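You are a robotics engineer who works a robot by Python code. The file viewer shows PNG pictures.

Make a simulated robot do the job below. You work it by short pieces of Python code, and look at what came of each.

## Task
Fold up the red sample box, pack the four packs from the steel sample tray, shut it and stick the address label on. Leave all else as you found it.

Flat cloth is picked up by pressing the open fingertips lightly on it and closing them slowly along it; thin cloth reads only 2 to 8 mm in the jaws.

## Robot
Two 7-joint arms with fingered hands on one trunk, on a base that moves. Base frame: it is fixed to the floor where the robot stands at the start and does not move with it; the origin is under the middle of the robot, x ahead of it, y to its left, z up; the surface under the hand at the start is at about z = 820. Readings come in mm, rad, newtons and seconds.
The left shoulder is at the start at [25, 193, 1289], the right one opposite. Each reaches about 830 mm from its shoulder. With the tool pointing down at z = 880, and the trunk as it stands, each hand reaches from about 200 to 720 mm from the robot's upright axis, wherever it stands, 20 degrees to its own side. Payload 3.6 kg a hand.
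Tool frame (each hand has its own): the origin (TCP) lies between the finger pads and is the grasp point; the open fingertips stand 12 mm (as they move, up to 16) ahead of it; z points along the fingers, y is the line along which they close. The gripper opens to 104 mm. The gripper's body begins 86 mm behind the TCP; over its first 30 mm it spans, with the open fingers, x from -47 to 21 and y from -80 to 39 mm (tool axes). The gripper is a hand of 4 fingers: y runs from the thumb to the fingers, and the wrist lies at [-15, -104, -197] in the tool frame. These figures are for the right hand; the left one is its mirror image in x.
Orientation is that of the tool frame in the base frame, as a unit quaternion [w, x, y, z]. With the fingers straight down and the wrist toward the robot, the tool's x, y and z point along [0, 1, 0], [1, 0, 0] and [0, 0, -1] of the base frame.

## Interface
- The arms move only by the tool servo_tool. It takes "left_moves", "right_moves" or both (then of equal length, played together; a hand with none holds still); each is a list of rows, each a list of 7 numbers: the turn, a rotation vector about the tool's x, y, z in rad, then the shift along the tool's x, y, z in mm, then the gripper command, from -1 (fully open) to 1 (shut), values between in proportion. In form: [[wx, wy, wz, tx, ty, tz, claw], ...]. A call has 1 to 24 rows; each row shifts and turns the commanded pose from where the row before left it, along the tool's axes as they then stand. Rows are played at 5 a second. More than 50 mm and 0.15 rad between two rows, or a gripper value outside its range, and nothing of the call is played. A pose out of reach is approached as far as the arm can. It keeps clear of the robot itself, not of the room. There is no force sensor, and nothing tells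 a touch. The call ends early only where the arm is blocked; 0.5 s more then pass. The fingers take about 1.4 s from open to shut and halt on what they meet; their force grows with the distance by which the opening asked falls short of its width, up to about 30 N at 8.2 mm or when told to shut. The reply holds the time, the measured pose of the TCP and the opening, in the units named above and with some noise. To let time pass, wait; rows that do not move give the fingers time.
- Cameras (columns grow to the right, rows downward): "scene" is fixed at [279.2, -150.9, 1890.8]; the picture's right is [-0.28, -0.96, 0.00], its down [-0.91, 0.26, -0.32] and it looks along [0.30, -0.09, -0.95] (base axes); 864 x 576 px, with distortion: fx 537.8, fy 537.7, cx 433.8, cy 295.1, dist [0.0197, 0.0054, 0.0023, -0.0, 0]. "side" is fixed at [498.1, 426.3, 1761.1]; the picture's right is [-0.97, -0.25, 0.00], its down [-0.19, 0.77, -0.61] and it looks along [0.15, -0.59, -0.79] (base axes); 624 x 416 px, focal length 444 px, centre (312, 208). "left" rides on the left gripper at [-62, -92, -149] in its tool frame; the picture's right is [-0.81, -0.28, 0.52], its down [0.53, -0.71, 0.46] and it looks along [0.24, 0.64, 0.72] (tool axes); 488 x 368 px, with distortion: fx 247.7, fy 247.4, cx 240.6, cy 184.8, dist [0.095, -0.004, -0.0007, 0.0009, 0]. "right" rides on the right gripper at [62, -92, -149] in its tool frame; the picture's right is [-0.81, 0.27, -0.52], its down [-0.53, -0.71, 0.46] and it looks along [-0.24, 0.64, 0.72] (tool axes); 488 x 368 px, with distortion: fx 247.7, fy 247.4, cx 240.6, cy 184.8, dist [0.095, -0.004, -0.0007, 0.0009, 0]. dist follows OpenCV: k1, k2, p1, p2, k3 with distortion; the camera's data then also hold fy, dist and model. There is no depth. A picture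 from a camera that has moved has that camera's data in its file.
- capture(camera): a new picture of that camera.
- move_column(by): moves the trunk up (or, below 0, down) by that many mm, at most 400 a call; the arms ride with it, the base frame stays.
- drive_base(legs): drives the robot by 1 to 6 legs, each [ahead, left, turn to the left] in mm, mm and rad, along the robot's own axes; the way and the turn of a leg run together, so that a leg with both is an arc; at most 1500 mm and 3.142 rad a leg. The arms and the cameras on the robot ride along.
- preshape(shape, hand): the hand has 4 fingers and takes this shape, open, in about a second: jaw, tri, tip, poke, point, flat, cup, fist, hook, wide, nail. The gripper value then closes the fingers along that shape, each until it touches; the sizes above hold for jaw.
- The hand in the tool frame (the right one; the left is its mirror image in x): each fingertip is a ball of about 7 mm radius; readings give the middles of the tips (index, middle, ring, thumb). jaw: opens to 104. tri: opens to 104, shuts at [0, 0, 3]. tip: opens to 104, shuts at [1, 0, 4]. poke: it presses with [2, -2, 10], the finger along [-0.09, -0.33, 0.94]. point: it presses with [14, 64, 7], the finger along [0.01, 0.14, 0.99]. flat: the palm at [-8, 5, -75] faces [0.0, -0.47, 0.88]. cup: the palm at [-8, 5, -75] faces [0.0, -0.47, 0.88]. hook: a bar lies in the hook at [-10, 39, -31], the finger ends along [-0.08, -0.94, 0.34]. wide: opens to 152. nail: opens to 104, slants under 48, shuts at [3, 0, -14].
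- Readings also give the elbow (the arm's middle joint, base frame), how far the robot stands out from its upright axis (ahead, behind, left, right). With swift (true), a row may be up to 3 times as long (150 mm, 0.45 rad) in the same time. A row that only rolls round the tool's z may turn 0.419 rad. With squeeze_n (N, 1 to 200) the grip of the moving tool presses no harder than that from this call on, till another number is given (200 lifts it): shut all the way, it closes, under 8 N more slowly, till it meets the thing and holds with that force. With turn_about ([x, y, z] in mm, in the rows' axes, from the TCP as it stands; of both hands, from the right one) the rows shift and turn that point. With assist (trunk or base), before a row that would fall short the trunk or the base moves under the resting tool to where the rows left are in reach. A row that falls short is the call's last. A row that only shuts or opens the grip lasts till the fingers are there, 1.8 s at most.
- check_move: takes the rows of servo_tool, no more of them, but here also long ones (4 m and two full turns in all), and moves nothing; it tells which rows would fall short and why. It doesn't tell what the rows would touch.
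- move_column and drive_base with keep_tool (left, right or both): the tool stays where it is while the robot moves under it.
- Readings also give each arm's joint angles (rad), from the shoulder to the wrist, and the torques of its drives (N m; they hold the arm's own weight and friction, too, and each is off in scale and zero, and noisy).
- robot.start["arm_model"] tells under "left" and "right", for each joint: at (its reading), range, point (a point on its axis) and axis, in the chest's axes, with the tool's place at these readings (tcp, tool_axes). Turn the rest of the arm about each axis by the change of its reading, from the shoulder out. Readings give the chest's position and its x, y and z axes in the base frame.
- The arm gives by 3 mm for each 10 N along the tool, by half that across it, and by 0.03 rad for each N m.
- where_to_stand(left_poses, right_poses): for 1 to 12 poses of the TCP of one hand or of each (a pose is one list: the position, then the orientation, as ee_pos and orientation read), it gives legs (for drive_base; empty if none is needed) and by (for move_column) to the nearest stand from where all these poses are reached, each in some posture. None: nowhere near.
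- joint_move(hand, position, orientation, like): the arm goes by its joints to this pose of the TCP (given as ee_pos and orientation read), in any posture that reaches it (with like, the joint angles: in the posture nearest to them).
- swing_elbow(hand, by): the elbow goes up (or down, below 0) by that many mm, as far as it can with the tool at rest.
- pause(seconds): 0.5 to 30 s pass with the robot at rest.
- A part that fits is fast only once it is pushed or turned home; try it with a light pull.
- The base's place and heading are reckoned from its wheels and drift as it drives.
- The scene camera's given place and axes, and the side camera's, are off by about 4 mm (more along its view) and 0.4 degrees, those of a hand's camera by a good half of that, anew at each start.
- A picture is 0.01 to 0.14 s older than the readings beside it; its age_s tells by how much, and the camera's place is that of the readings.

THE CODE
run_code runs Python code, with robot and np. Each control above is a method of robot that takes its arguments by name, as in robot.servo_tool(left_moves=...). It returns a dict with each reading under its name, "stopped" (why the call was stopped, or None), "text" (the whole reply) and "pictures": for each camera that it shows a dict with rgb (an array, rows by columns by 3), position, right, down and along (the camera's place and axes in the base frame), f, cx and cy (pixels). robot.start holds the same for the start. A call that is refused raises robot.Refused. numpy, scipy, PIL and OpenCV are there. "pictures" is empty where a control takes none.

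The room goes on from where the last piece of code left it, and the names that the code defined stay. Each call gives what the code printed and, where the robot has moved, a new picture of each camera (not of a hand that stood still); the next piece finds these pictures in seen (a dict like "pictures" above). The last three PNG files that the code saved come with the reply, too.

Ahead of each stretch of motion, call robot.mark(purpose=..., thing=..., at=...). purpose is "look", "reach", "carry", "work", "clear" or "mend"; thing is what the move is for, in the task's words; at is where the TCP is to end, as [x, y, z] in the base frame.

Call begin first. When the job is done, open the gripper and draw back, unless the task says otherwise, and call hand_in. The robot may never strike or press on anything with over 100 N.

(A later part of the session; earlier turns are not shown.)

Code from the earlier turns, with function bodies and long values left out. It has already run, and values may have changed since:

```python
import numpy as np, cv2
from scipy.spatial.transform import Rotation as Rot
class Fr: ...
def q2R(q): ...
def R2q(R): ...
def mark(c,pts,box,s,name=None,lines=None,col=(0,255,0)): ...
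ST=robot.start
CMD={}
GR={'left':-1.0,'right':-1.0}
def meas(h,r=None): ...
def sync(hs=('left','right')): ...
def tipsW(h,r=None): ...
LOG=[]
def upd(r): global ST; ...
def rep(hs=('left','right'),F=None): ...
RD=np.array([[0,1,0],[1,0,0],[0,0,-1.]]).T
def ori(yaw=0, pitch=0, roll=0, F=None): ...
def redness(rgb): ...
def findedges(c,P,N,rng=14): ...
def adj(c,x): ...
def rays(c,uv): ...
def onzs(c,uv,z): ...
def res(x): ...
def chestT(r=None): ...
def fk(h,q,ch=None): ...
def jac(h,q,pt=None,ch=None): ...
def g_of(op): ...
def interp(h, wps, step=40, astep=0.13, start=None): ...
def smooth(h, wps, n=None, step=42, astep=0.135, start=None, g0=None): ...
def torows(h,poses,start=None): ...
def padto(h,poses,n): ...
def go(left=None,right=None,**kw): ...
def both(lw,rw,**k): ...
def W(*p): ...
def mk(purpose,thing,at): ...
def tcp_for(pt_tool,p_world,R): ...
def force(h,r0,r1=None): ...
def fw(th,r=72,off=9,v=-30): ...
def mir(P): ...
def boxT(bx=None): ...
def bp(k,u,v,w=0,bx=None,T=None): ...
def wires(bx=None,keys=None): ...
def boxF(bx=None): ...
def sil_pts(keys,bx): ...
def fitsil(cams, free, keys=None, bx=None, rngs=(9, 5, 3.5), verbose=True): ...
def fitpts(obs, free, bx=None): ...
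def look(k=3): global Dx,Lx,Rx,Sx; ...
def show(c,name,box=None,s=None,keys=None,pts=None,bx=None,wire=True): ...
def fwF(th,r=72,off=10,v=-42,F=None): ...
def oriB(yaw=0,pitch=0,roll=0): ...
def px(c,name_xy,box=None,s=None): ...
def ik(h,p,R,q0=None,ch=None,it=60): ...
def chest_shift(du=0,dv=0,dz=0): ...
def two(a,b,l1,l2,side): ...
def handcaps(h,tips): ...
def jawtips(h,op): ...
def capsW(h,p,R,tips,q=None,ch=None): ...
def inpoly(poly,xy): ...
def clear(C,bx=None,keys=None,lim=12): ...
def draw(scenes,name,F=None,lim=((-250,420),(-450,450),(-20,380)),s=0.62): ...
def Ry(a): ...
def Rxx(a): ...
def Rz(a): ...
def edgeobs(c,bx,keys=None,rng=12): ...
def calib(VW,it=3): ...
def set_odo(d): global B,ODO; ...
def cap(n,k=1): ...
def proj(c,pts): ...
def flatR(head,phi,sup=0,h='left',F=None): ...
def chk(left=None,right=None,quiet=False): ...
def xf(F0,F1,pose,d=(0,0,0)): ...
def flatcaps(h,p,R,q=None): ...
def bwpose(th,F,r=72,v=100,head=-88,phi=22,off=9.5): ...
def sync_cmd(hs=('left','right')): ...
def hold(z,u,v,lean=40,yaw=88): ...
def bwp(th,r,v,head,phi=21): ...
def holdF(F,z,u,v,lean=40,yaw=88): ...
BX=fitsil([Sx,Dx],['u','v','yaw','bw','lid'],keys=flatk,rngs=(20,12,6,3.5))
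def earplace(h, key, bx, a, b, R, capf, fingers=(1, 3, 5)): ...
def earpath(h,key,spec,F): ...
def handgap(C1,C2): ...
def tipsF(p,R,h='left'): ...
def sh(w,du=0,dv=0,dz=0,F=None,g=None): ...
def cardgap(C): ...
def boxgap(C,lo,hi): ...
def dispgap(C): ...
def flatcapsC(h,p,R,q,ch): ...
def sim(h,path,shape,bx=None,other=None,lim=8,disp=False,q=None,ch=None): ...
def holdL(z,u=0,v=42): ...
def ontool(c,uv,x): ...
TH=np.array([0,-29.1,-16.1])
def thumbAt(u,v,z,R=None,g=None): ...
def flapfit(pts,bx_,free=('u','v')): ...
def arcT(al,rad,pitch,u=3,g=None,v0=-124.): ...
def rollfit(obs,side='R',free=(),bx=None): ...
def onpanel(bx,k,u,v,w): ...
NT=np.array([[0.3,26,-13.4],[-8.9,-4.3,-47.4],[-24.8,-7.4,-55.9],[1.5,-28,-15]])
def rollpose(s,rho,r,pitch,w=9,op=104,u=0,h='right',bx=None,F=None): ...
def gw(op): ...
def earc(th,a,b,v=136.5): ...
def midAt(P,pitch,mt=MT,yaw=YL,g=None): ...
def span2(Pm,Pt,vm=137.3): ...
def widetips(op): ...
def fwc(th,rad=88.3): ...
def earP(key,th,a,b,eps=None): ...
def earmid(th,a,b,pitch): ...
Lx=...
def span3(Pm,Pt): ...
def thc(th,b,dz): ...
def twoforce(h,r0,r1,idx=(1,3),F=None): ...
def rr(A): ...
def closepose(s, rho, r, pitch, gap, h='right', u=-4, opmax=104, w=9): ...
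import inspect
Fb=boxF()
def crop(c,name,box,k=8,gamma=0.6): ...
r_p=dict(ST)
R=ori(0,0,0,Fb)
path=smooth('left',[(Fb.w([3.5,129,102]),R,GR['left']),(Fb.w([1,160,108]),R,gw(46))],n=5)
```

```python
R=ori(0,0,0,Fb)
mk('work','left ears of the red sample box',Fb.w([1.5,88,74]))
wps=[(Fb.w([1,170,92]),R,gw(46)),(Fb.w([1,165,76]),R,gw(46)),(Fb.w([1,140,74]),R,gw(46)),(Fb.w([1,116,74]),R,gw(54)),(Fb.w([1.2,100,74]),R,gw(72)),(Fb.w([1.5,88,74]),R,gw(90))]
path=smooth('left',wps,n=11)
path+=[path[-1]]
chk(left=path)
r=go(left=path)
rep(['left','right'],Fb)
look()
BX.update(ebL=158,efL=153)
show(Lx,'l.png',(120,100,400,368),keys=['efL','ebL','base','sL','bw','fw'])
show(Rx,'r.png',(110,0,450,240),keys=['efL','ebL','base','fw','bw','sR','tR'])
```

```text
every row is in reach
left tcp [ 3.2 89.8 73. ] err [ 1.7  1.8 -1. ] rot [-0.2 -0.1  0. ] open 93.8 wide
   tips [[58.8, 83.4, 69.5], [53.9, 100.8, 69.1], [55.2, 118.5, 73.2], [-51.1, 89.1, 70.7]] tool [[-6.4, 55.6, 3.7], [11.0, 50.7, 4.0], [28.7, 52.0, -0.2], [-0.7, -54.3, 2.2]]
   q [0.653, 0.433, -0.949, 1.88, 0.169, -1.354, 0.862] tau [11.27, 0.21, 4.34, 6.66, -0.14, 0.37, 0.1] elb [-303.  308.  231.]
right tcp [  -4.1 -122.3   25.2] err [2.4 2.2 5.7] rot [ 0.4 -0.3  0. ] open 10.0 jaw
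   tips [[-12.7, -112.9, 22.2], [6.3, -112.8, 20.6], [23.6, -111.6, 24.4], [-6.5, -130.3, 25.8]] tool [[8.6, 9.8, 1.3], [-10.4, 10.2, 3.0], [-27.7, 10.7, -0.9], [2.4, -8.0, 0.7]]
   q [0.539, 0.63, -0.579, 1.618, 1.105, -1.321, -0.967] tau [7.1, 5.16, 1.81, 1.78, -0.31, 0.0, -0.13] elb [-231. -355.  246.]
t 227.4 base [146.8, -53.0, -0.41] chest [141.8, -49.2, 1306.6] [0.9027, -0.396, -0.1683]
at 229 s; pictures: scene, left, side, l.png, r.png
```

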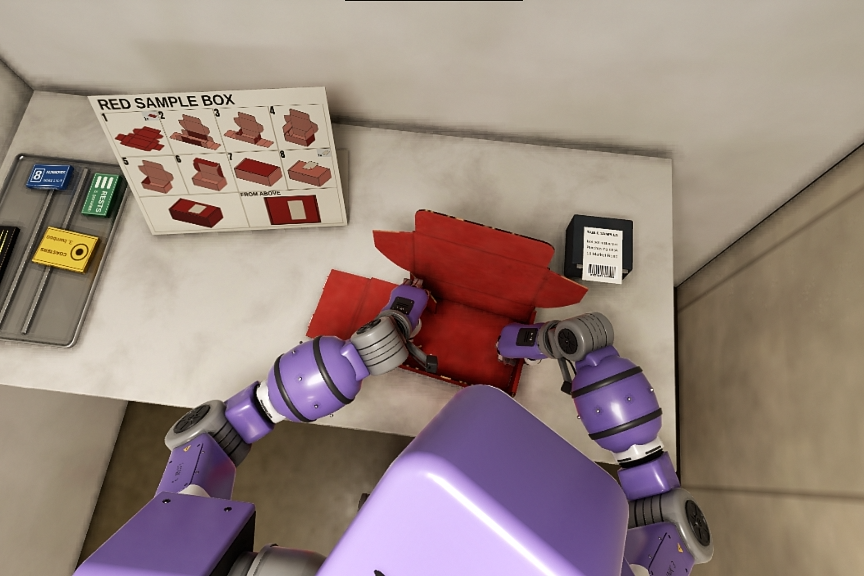

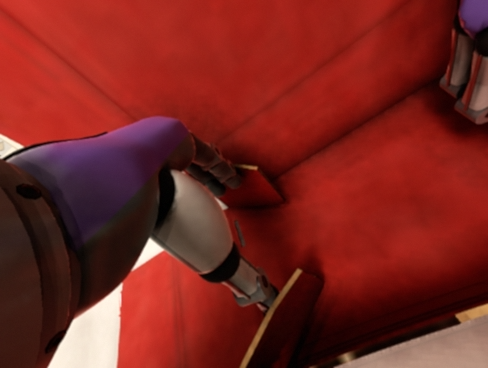

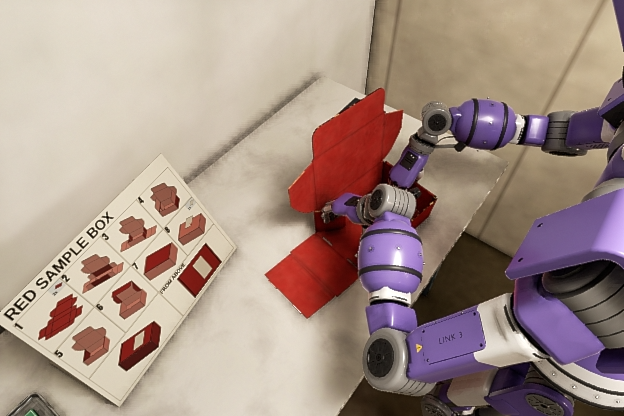

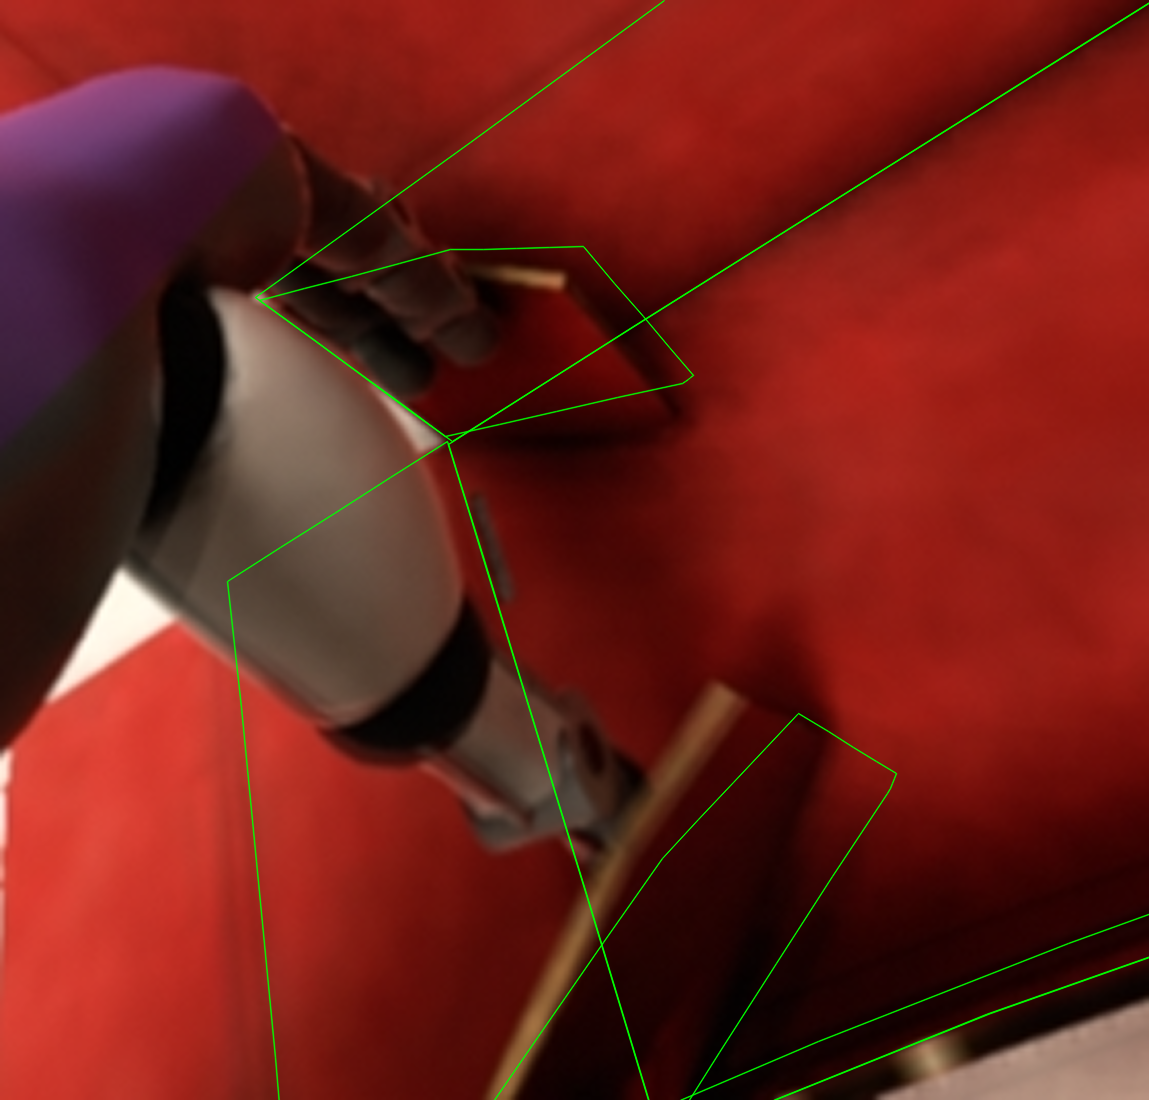

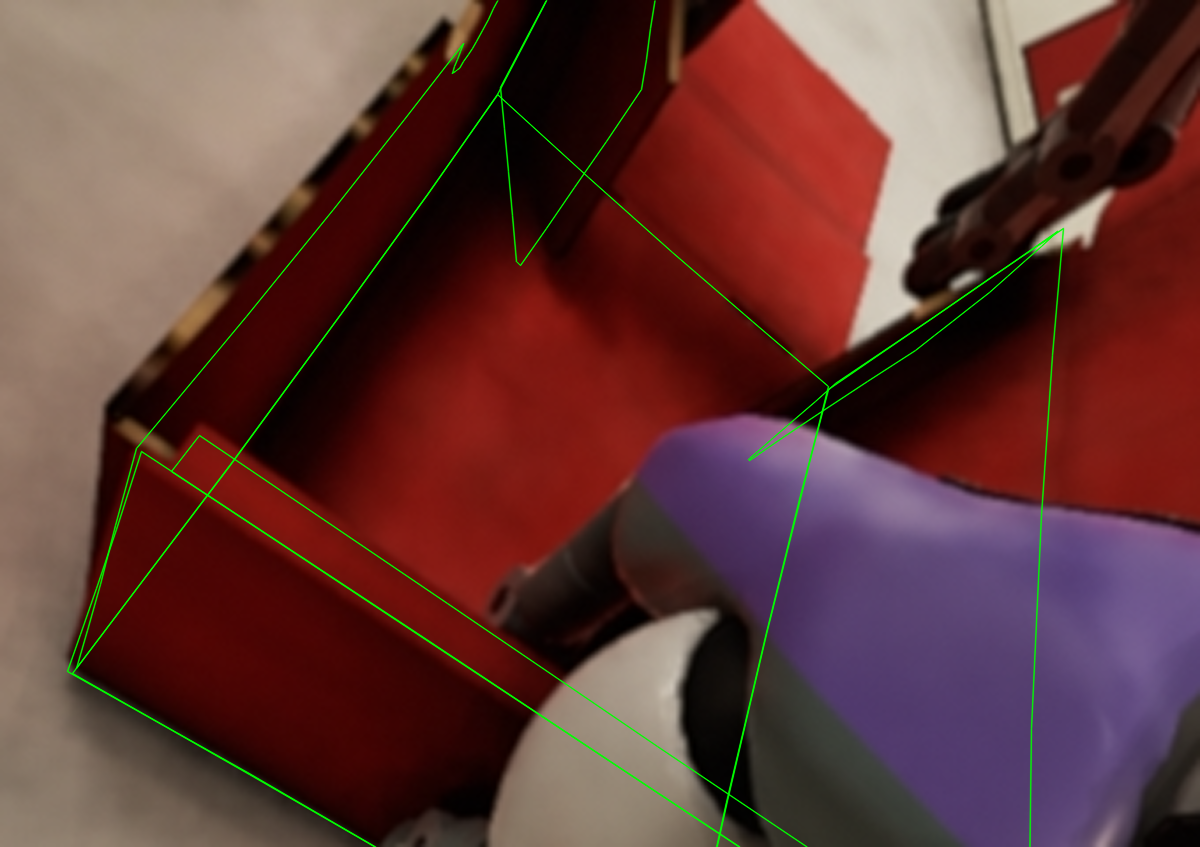

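```python
bL=(120,100,400,368); bR=(110,0,450,240)
obs=[(Lx,'ebL',(148,204),px(Lx,(562,280),bL)),(Lx,'ebL',(88,204),px(Lx,(678,412),bL)),(Lx,'efL',(-148,204),px(Lx,(728,692),bL)),(Rx,'efL',(-148,204),px(Rx,(675,80),bR)),(Rx,'fw',(-165.5,-126),px(Rx,(113,405),bR)),(Rx,'bw',(165.5,126),px(Rx,(1080,240),bR))]
bb=fitpts(obs,['ebL','efL','fw','bw'])
b2=fitsil([Sx,Dx],['bw','lid'],['lid','tuck','dL','dR'],bb)
```

```text
{'ebL': 147.8, 'efL': 143.7, 'fw': 84.9, 'bw': 84.0} [-0.2 -0.9  1.5  1.2  1.  -1.4 -0.2  1.3 -4.5  5.4 -1.3  0.7]
{'bw': (86.0, 0.3), 'lid': (-1.9, 0.5)} n [90, 108] rms 0.72
at 229 s; pictures: none, as the robot has not moved
```

```python
BX.update(ebL=148,efL=144,fw=85,bw=86,lid=-1.9)
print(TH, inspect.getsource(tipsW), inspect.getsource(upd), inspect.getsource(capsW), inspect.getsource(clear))
sel=[r_ for r_ in LOG if 'right_ee_pos' in r_ and 136<r_['time']<183]
r0=sel[2]
q=r0['right_orientation']; Rm0=Rot.from_quat([*q[1:],q[0]]).as_matrix()
yw=Rot.from_matrix(Rm0@RD.T).as_euler('ZXY',degrees=True)[0]
Ry=Rot.from_euler('Z',yw-90,degrees=True).as_matrix()
th0=None
for r_ in sel:
    q=r_['right_orientation']; Rm=Rot.from_quat([*q[1:],q[0]]).as_matrix()
    t=np.array(r_['right_ee_pos'])+np.array(r_['right_fingertips'])@Rm.T
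    if th0 is None: th0=np.array([*t[3][:2],820])
    e=Rot.from_matrix(Rm@RD.T).as_euler('ZXY',degrees=True)
    print(r_['time'],'thumb',((t[3]-th0)@Ry).round(1),'index',((t[0]-th0)@Ry).round(1),'pitch',round(-e[2],1),r_['right_opening'],r_['right_fingertips'][3],r_['right_joint torques'])
```

```text
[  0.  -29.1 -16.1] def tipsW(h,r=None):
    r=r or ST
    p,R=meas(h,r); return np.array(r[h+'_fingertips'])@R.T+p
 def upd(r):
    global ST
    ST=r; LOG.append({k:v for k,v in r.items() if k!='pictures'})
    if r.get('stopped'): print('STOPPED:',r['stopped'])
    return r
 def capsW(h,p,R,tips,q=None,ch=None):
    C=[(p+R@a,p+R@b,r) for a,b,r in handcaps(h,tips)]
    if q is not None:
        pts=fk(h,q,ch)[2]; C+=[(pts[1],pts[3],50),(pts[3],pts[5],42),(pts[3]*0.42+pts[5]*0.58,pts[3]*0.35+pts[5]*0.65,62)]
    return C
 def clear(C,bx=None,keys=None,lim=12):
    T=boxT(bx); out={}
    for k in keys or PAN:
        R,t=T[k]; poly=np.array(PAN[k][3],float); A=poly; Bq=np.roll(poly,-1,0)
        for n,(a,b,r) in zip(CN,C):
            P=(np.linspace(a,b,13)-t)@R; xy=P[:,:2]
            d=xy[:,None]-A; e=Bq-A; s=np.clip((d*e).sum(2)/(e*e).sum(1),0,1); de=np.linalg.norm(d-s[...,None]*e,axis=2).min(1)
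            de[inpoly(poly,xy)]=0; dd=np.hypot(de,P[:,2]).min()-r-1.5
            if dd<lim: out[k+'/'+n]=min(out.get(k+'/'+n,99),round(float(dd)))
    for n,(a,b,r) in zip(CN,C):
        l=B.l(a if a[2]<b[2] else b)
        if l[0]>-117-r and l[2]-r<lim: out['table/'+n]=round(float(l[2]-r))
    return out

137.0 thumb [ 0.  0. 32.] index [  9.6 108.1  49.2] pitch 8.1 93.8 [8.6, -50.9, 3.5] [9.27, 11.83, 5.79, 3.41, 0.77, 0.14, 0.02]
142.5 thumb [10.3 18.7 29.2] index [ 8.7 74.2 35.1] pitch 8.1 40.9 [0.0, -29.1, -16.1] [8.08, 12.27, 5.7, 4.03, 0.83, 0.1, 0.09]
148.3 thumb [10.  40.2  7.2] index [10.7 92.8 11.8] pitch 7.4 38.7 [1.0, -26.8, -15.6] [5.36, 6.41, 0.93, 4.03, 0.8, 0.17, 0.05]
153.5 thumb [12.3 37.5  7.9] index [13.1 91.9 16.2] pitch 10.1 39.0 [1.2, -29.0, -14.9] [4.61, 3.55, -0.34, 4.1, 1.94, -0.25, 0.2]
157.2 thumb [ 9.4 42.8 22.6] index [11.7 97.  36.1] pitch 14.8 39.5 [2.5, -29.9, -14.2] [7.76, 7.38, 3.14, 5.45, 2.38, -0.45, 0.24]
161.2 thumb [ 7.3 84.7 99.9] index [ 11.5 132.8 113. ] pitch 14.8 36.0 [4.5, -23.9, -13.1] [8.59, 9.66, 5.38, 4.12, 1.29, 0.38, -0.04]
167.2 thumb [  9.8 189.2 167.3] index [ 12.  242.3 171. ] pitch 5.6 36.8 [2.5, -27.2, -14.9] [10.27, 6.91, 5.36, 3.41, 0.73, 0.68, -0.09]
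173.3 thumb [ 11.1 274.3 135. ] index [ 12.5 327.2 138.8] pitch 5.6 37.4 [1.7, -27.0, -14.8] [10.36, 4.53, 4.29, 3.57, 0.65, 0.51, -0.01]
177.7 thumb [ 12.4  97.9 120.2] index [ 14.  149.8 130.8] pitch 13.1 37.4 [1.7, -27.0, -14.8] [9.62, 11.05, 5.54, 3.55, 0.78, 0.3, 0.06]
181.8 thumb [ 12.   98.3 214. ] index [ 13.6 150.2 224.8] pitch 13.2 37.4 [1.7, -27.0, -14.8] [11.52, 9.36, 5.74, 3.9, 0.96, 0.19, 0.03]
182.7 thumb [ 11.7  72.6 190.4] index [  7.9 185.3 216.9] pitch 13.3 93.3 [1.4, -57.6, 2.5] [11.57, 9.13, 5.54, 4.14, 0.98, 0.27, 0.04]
at 229 s; pictures: none, as the robot has not moved
```

```python
THL=np.array([-1.0,-28.,-15.]); NTL=NT*[-1,1,1]
def thumbL(u,v,z,pitch,g=None):
    R=ori(-90,pitch,0,Fb); return (tcp_for(THL,Fb.w([u,v,z]),R),R,g)
def arcL(al,rad,pitch,u=0,g=None,v0=127.5):
    a=np.radians(al); return thumbL(u,v0+rad*np.cos(a),1.5+rad*np.sin(a),pitch,g)
R=ori(0,0,0,Fb)
pre=thumbL(0,328,58,8,gw(60))
p1=[(Fb.w([5,86.5,74]),R,gw(93)),(Fb.w([6,86,74]),R,gw(94))]
wps=[(Fb.w([2,100,74]),R,gw(70)),(Fb.w([1,120,74]),R,gw(52)),(Fb.w([1,160,75]),ori(-5,0,0,Fb),gw(46)),(Fb.w([0,235,68]),ori(-45,4,0,Fb),gw(50)),pre]
path=p1+smooth('left',wps,start=p1[-1][:2],g0=gw(94))
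print(len(path)); chk(left=path)
bbx=dict(BX); bbx.update(ebL=85,efL=83)
C=sim('left',path[4:],lambda g:widetips(76*(1-g)),bx=bbx)
print([cardgap(c) for c in C[-3:]])
```

```text
16
every row is in reach
0 [[33.0, 182.0, 71.0], [-29.0, 183.0, 72.0]] ik 0 q4 1.9 {}  
1 [[33.0, 194.0, 71.0], [-28.0, 203.0, 71.0]] ik 0 q4 1.87 {}  
2 [[33.0, 203.0, 70.0], [-27.0, 221.0, 69.0]] ik 0 q4 1.82 {}  
3 [[32.0, 210.0, 68.0], [-26.0, 235.0, 67.0]] ik 0 q4 1.76 {}  
4 [[31.0, 216.0, 67.0], [-24.0, 250.0, 64.0]] ik 0 q4 1.68 {}  
5 [[30.0, 224.0, 65.0], [-21.0, 265.0, 62.0]] ik 0 q4 1.59 {}  
6 [[28.0, 231.0, 63.0], [-18.0, 280.0, 59.0]] ik 0 q4 1.49 {}  
7 [[25.0, 238.0, 61.0], [-15.0, 294.0, 55.0]] ik 0 q4 1.36 {}  
8 [[22.0, 245.0, 58.0], [-11.0, 307.0, 51.0]] ik 0 q4 1.23 {}  
9 [[18.0, 251.0, 54.0], [-6.0, 319.0, 47.0]] ik 0 q4 1.07 {}  
10 [[14.0, 258.0, 50.0], [-1.0, 330.0, 42.0]] ik 0 q4 0.9 {}  
11 [[12.0, 261.0, 48.0], [1.0, 334.0, 39.0]] ik 0 q4 0.8 {}  
[(161, 'r2'), (161, 'r2'), (160, 't1')]
at 229 s; pictures: scene, side
```

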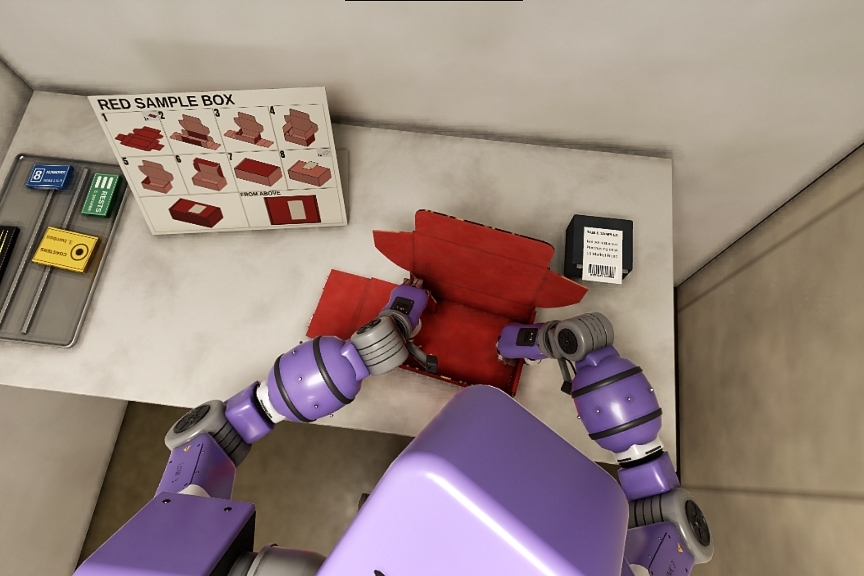

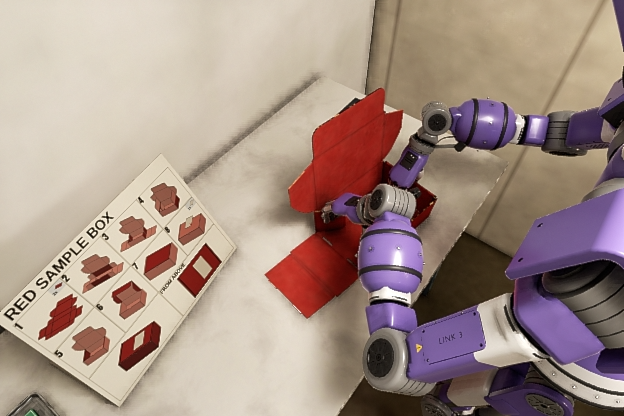

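```python
def thumbL(u,v,z,pitch,g=None,yaw=-90,roll=0):
    R=ori(yaw,pitch,roll,Fb); return (tcp_for(THL,Fb.w([u,v,z]),R),R,g)
for yaw in (-90,-80,-70,-60):
  for u in (0,-15):
    w=thumbL(u,320,4,8,0,yaw)
    q,e=ik('left',w[0],w[1]); print(yaw,u,np.round(q,2),round(e,1))
print([ (j['range']) for j in robot.start['arm_model']['left']['joints']] if 'joints' in robot.start['arm_model']['left'] else robot.start['arm_model']['left'].keys())
w=thumbL(0,320,4,8,0,-90)
chk(left=[pre,w])
w=thumbL(0,320,4,8,0,-72)
chk(left=[w])
```

```text
-90 0 [ 0.95  0.35 -0.27  0.46  1.18 -1.58 -2.06] 0.1
-90 -15 [ 0.89  0.5  -0.65  0.66  1.58 -1.48 -1.95] 0.1
-80 0 [ 0.88  0.51 -0.64  0.68  1.61 -1.37 -1.83] 0.0
-80 -15 [ 0.79  0.54 -0.55  0.82  1.56 -1.38 -1.78] 0.1
-70 0 [ 0.77  0.54 -0.52  0.85  1.55 -1.27 -1.64] 0.0
-70 -15 [ 0.77  0.65 -0.73  0.95  1.75 -1.16 -1.61] 0.1
-60 0 [ 0.69  0.59 -0.51  0.98  1.56 -1.12 -1.46] 0.0
-60 -15 [ 0.64  0.64 -0.54  1.07  1.6  -1.09 -1.43] 0.1
dict_keys(['at', 'range', 'point', 'axis', 'slides', 'tcp', 'tool_axes'])
every row is in reach
every row is in reach
at 229 s; pictures: scene, side
```

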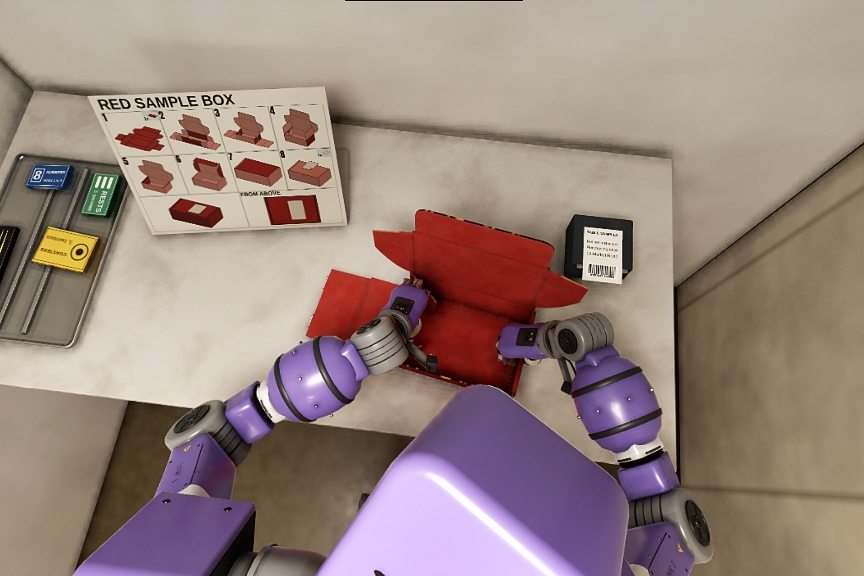

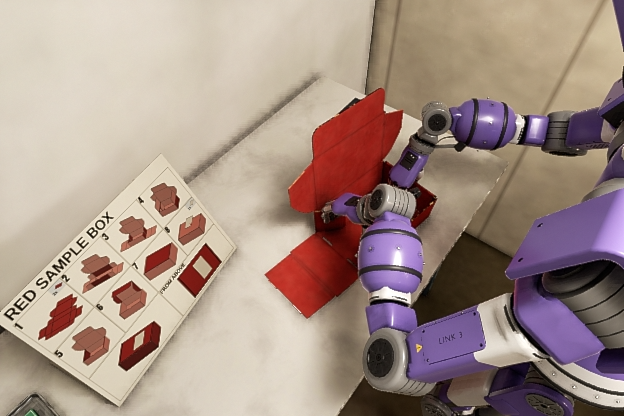

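```python
YL=-82; UL=-13
def thumbL(u,v,z,pitch,g=None,yaw=None,roll=0):
    R=ori(YL if yaw is None else yaw,pitch,roll,Fb); return (tcp_for(THL,Fb.w([u,v,z]),R),R,g)
def arcL(al,rad,pitch,u=None,g=None,v0=127.5,yaw=None):
    a=np.radians(al); return thumbL(UL if u is None else u,v0+rad*np.cos(a),1.5+rad*np.sin(a),pitch,g,yaw)
R=ori(0,0,0,Fb)
pre=thumbL(UL,326,56,8,gw(60))
mk('work','left ears of the red sample box',Fb.w([6,86,74]))
p1=[(Fb.w([5,86.5,74]),R,gw(93)),(Fb.w([6,86,74]),R,gw(94)),(Fb.w([6,86,74]),R,gw(94))]
r=go(left=p1)
mk('reach','left side flap of the red sample box',pre[0])
wps=[(Fb.w([2,100,74]),R,gw(70)),(Fb.w([1,120,74]),R,gw(52)),(Fb.w([1,160,75]),ori(-5,0,0,Fb),gw(46)),(Fb.w([-6,235,68]),ori(-42,4,0,Fb),gw(50)),pre]
path=smooth('left',wps,n=15)
path=[(Fb.w([4.5,91,74]),R,gw(82)),(Fb.w([2,103,74]),R,gw(64))]+smooth('left',wps[1:],start=(Fb.w([2,103,74]),R),g0=gw(64))
r=go(left=path)
r=upd(robot.preshape(shape='nail',hand='left')); GR['left']=-1
rep(['left','right'],Fb)
look()
BX.update(ebL=85,efL=83)
show(Lx,'l.png',(0,0,488,368))
show(Rx,'r.png',(110,0,450,240),keys=['efL','ebL','base','fw','bw','sR','tR'])
show(Sx,'s.png',(280,200,620,450))
```

```text
left tcp [ -8.6 296.2  43.8] err [-0.7 -0.4 -1.2] rot [-0.2 -0.2 -0. ] open 93.4 nail
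   tips [[-1.2, 242.7, 47.4], [-0.9, 306.7, 87.8], [14.0, 313.6, 93.9], [-16.4, 353.3, 34.5]] tool [[-0.1, 53.9, 4.1], [9.2, -3.0, -44.9], [24.9, -6.9, -51.5], [0.2, -58.4, 1.0]]
   q [0.934, 0.74, -0.941, 0.993, 1.899, -1.288, -1.691] tau [13.73, 6.25, 5.18, 4.31, 0.77, -0.15, 0.1] elb [-283.  401.  318.]
right tcp [  -6.3 -123.5   25.3] err [0.2 1.  5.8] rot [ 0.3 -0.1  0.1] open 9.4 jaw
   tips [[-13.7, -113.8, 21.8], [3.8, -113.5, 20.6], [20.4, -114.5, 25.2], [-6.1, -133.2, 25.9]] tool [[7.4, 10.1, 1.8], [-10.1, 10.6, 3.0], [-26.7, 8.8, -1.4], [-0.1, -9.7, 1.0]]
   q [0.538, 0.63, -0.581, 1.618, 1.107, -1.323, -0.969] tau [8.17, 5.59, 2.63, 2.19, -0.73, 0.48, -0.11] elb [-233. -351.  247.]
t 234.3 base [146.8, -53.0, -0.41] chest [141.4, -49.0, 1306.8] [0.9029, -0.3961, -0.1673]
at 236 s; pictures: scene, left, side, l.png, r.png, s.png
```

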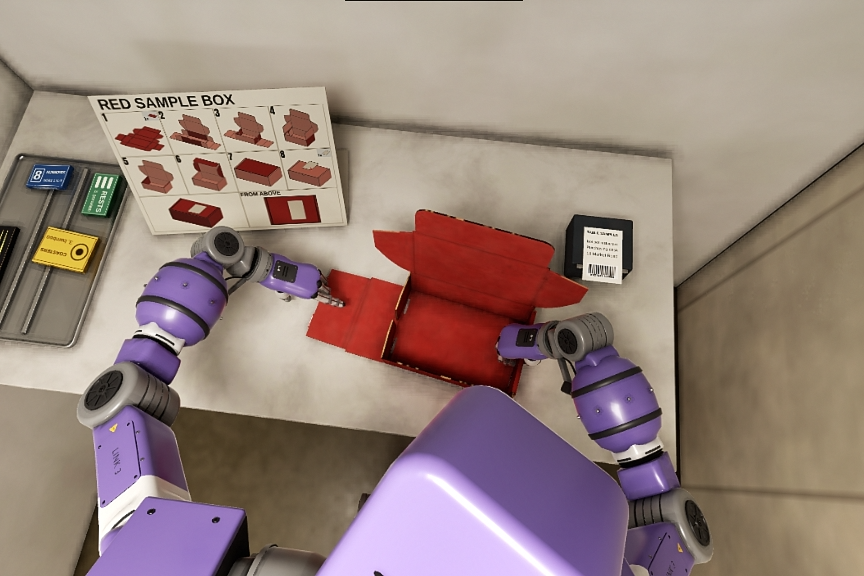

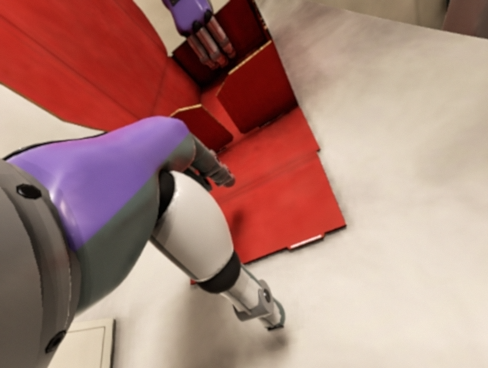

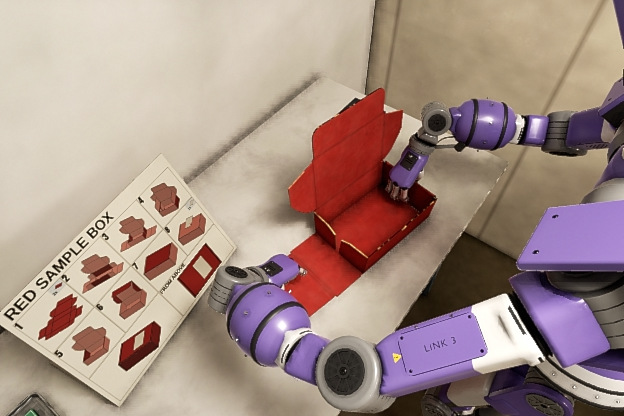

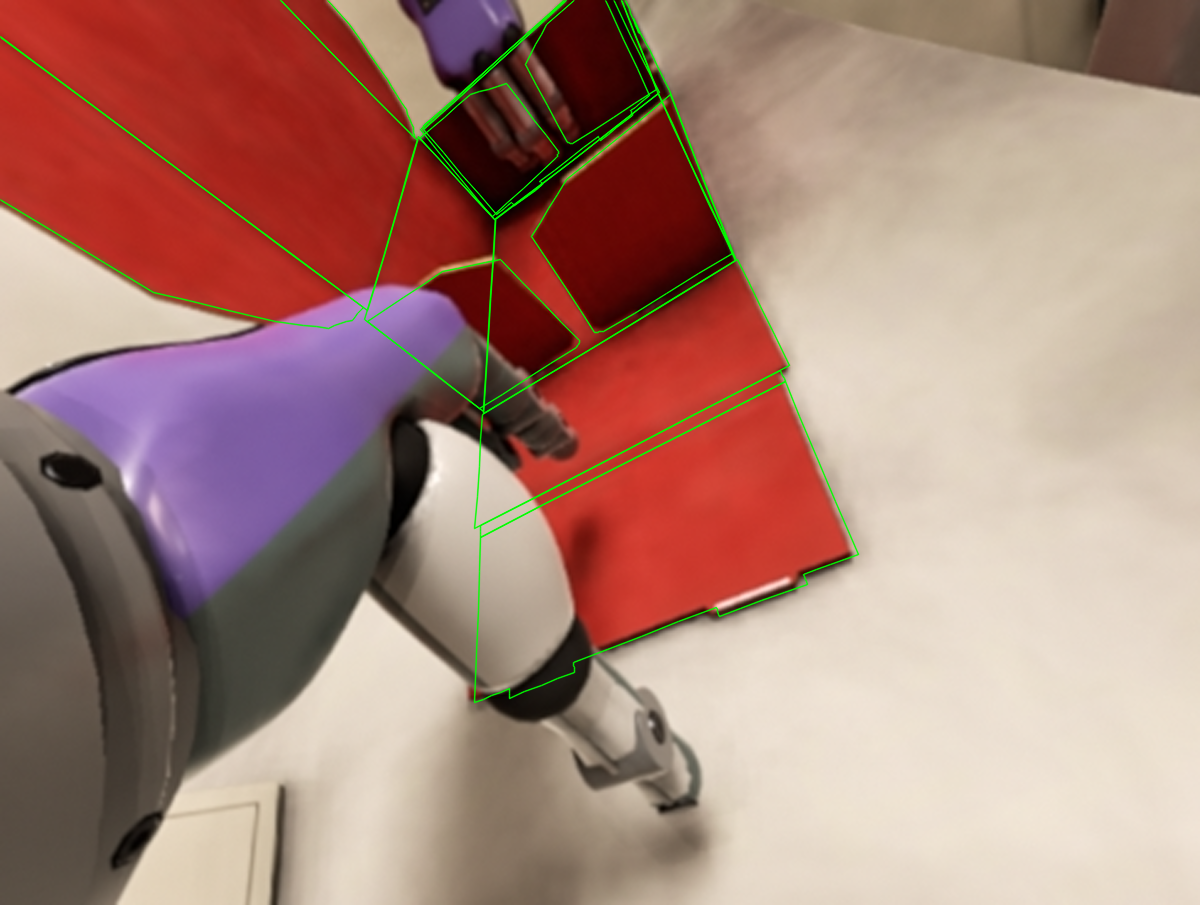

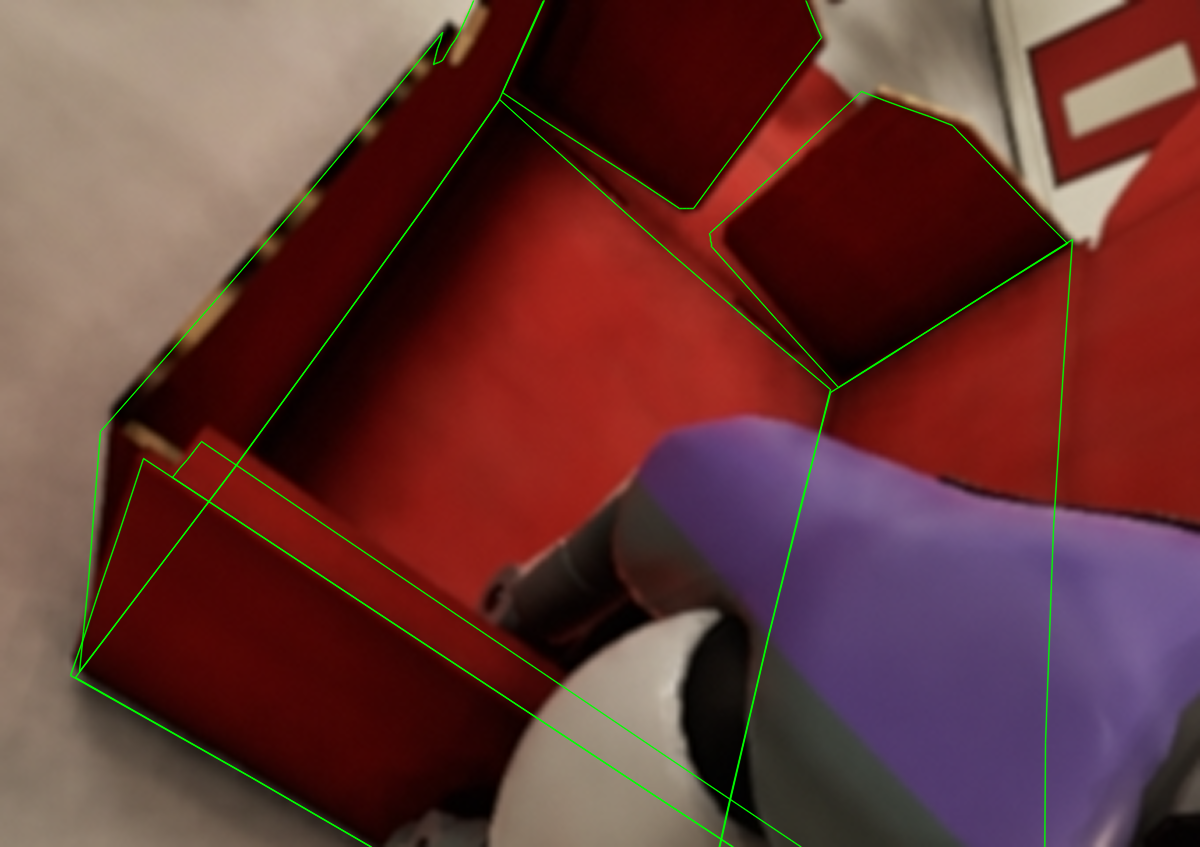

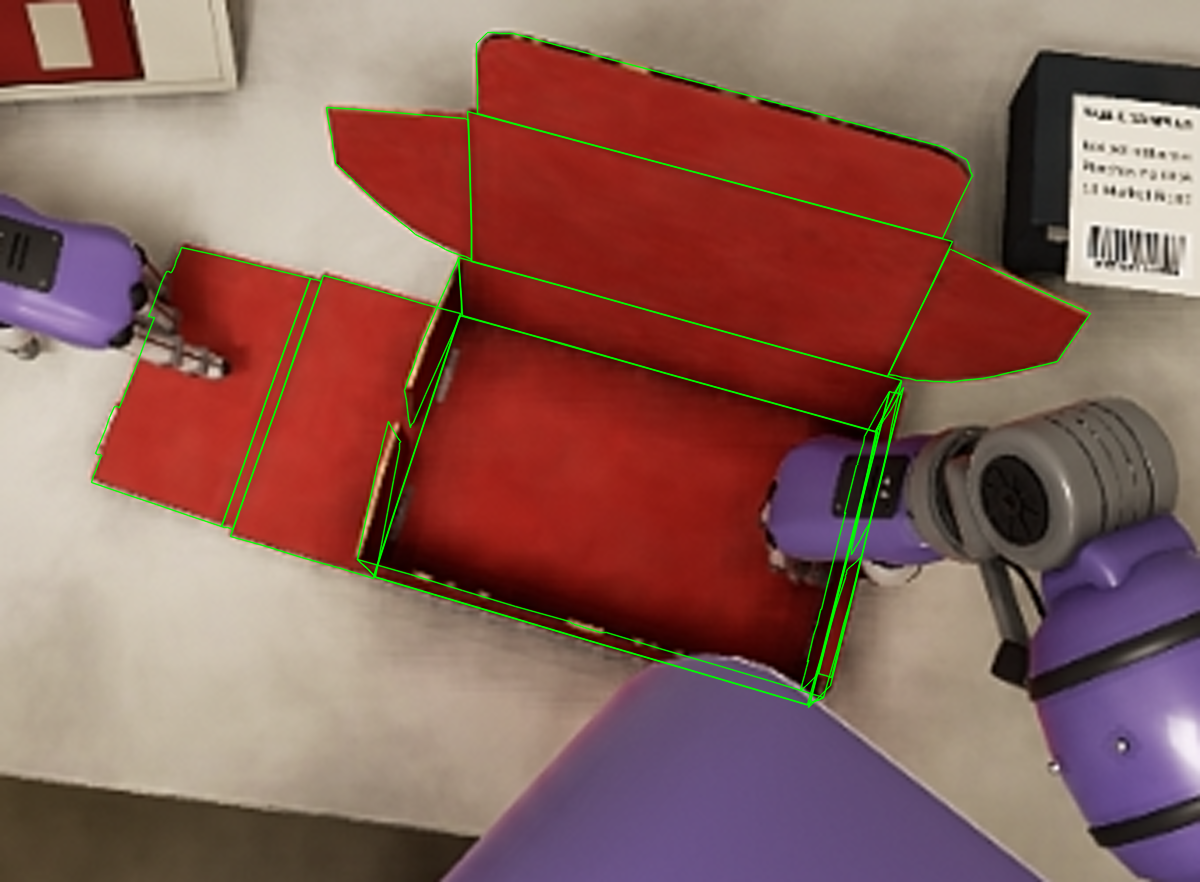

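```python
crop(Lx,'l.png',(165,0,295,110),8,0.5)
show(Lx,'l2.png',(230,190,370,340))
crop(Dx,'d.png',(370,160,450,240),12,0.5)
```

```text
at 236 s; pictures: l.png, l2.png, d.png
```

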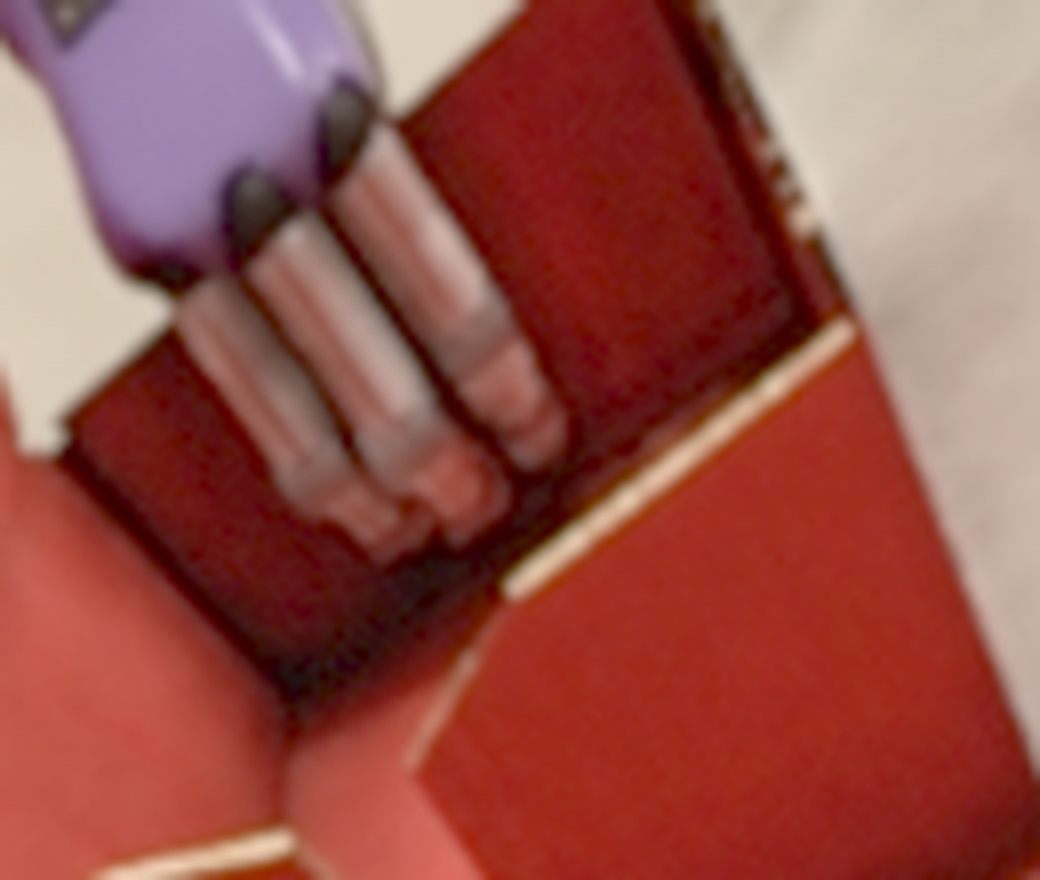

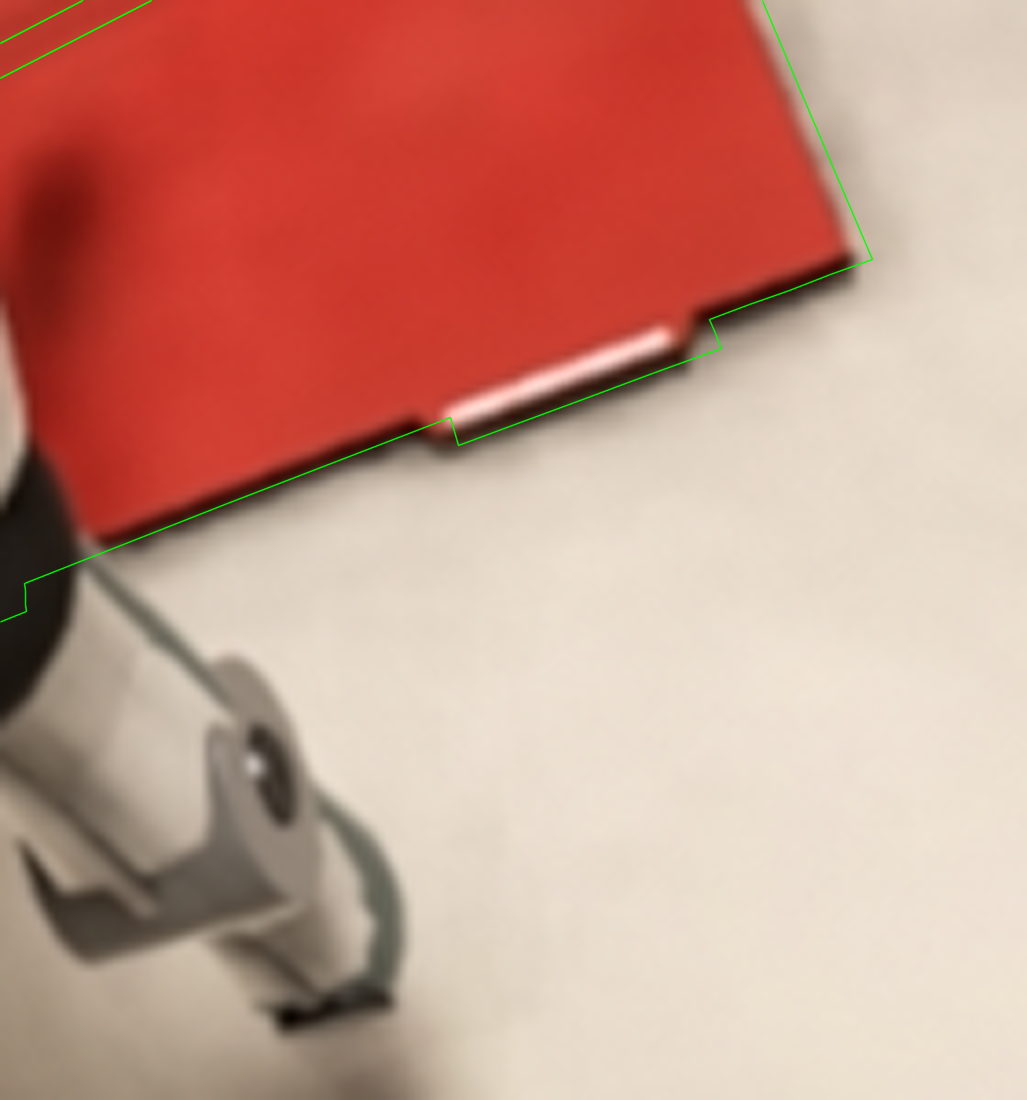

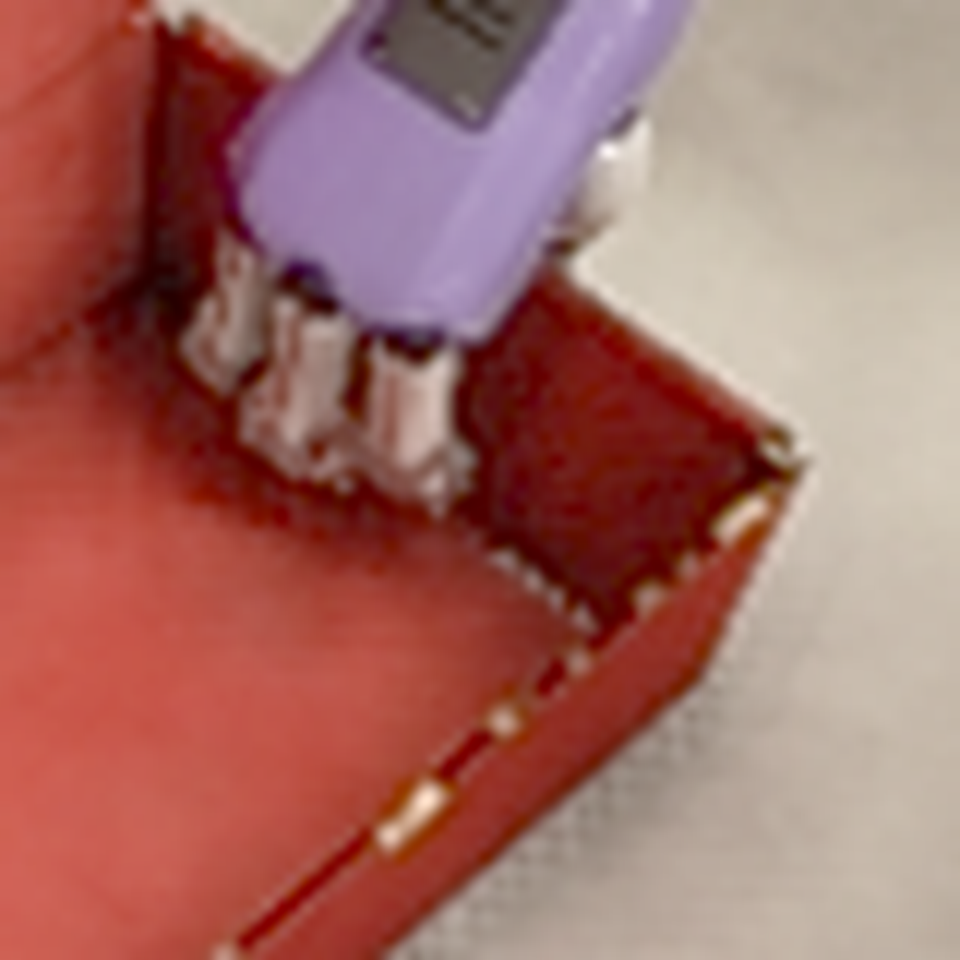

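```python
r_free=dict(ST)
g=g_of(38)
w=thumbL(UL,317,9,8,g)
mk('reach','left side flap of the red sample box',w[0])
a=thumbL(UL,324,40,8,g)
path=smooth('left',[a,w],n=6,g0=g)
path+=[path[-1]]
r=go(left=path)
rep(['left'],Fb); print(force('left',r_free))
cap('left',3) if False else None
look()
show(Lx,'l.png',(170,150,370,340))
```

```text
left tcp [ -7.1 287.3  -2.4] err [ 0.8 -0.3 -0.4] rot [-0.  -0.2  0.1] open 37.9 nail
   tips [[-6.1, 263.0, 14.5], [-0.6, 299.2, 43.6], [15.1, 305.5, 50.9], [-12.4, 315.1, 9.5]] tool [[-2.4, 26.3, -13.4], [8.3, -4.3, -47.0], [24.7, -7.3, -54.8], [-1.3, -26.3, -15.7]]
   q [0.916, 0.625, -0.935, 0.799, 1.878, -1.269, -1.82] tau [14.89, 5.62, 4.23, 4.29, 0.83, -0.28, 0.12] elb [-269.  369.  299.]
t 238.5 base [146.8, -53.0, -0.41] chest [141.5, -49.0, 1306.8] [0.9029, -0.3961, -0.1673]
[ 0.3  0.3 -0.7]
at 238 s; pictures: scene, left, side, l.png
```

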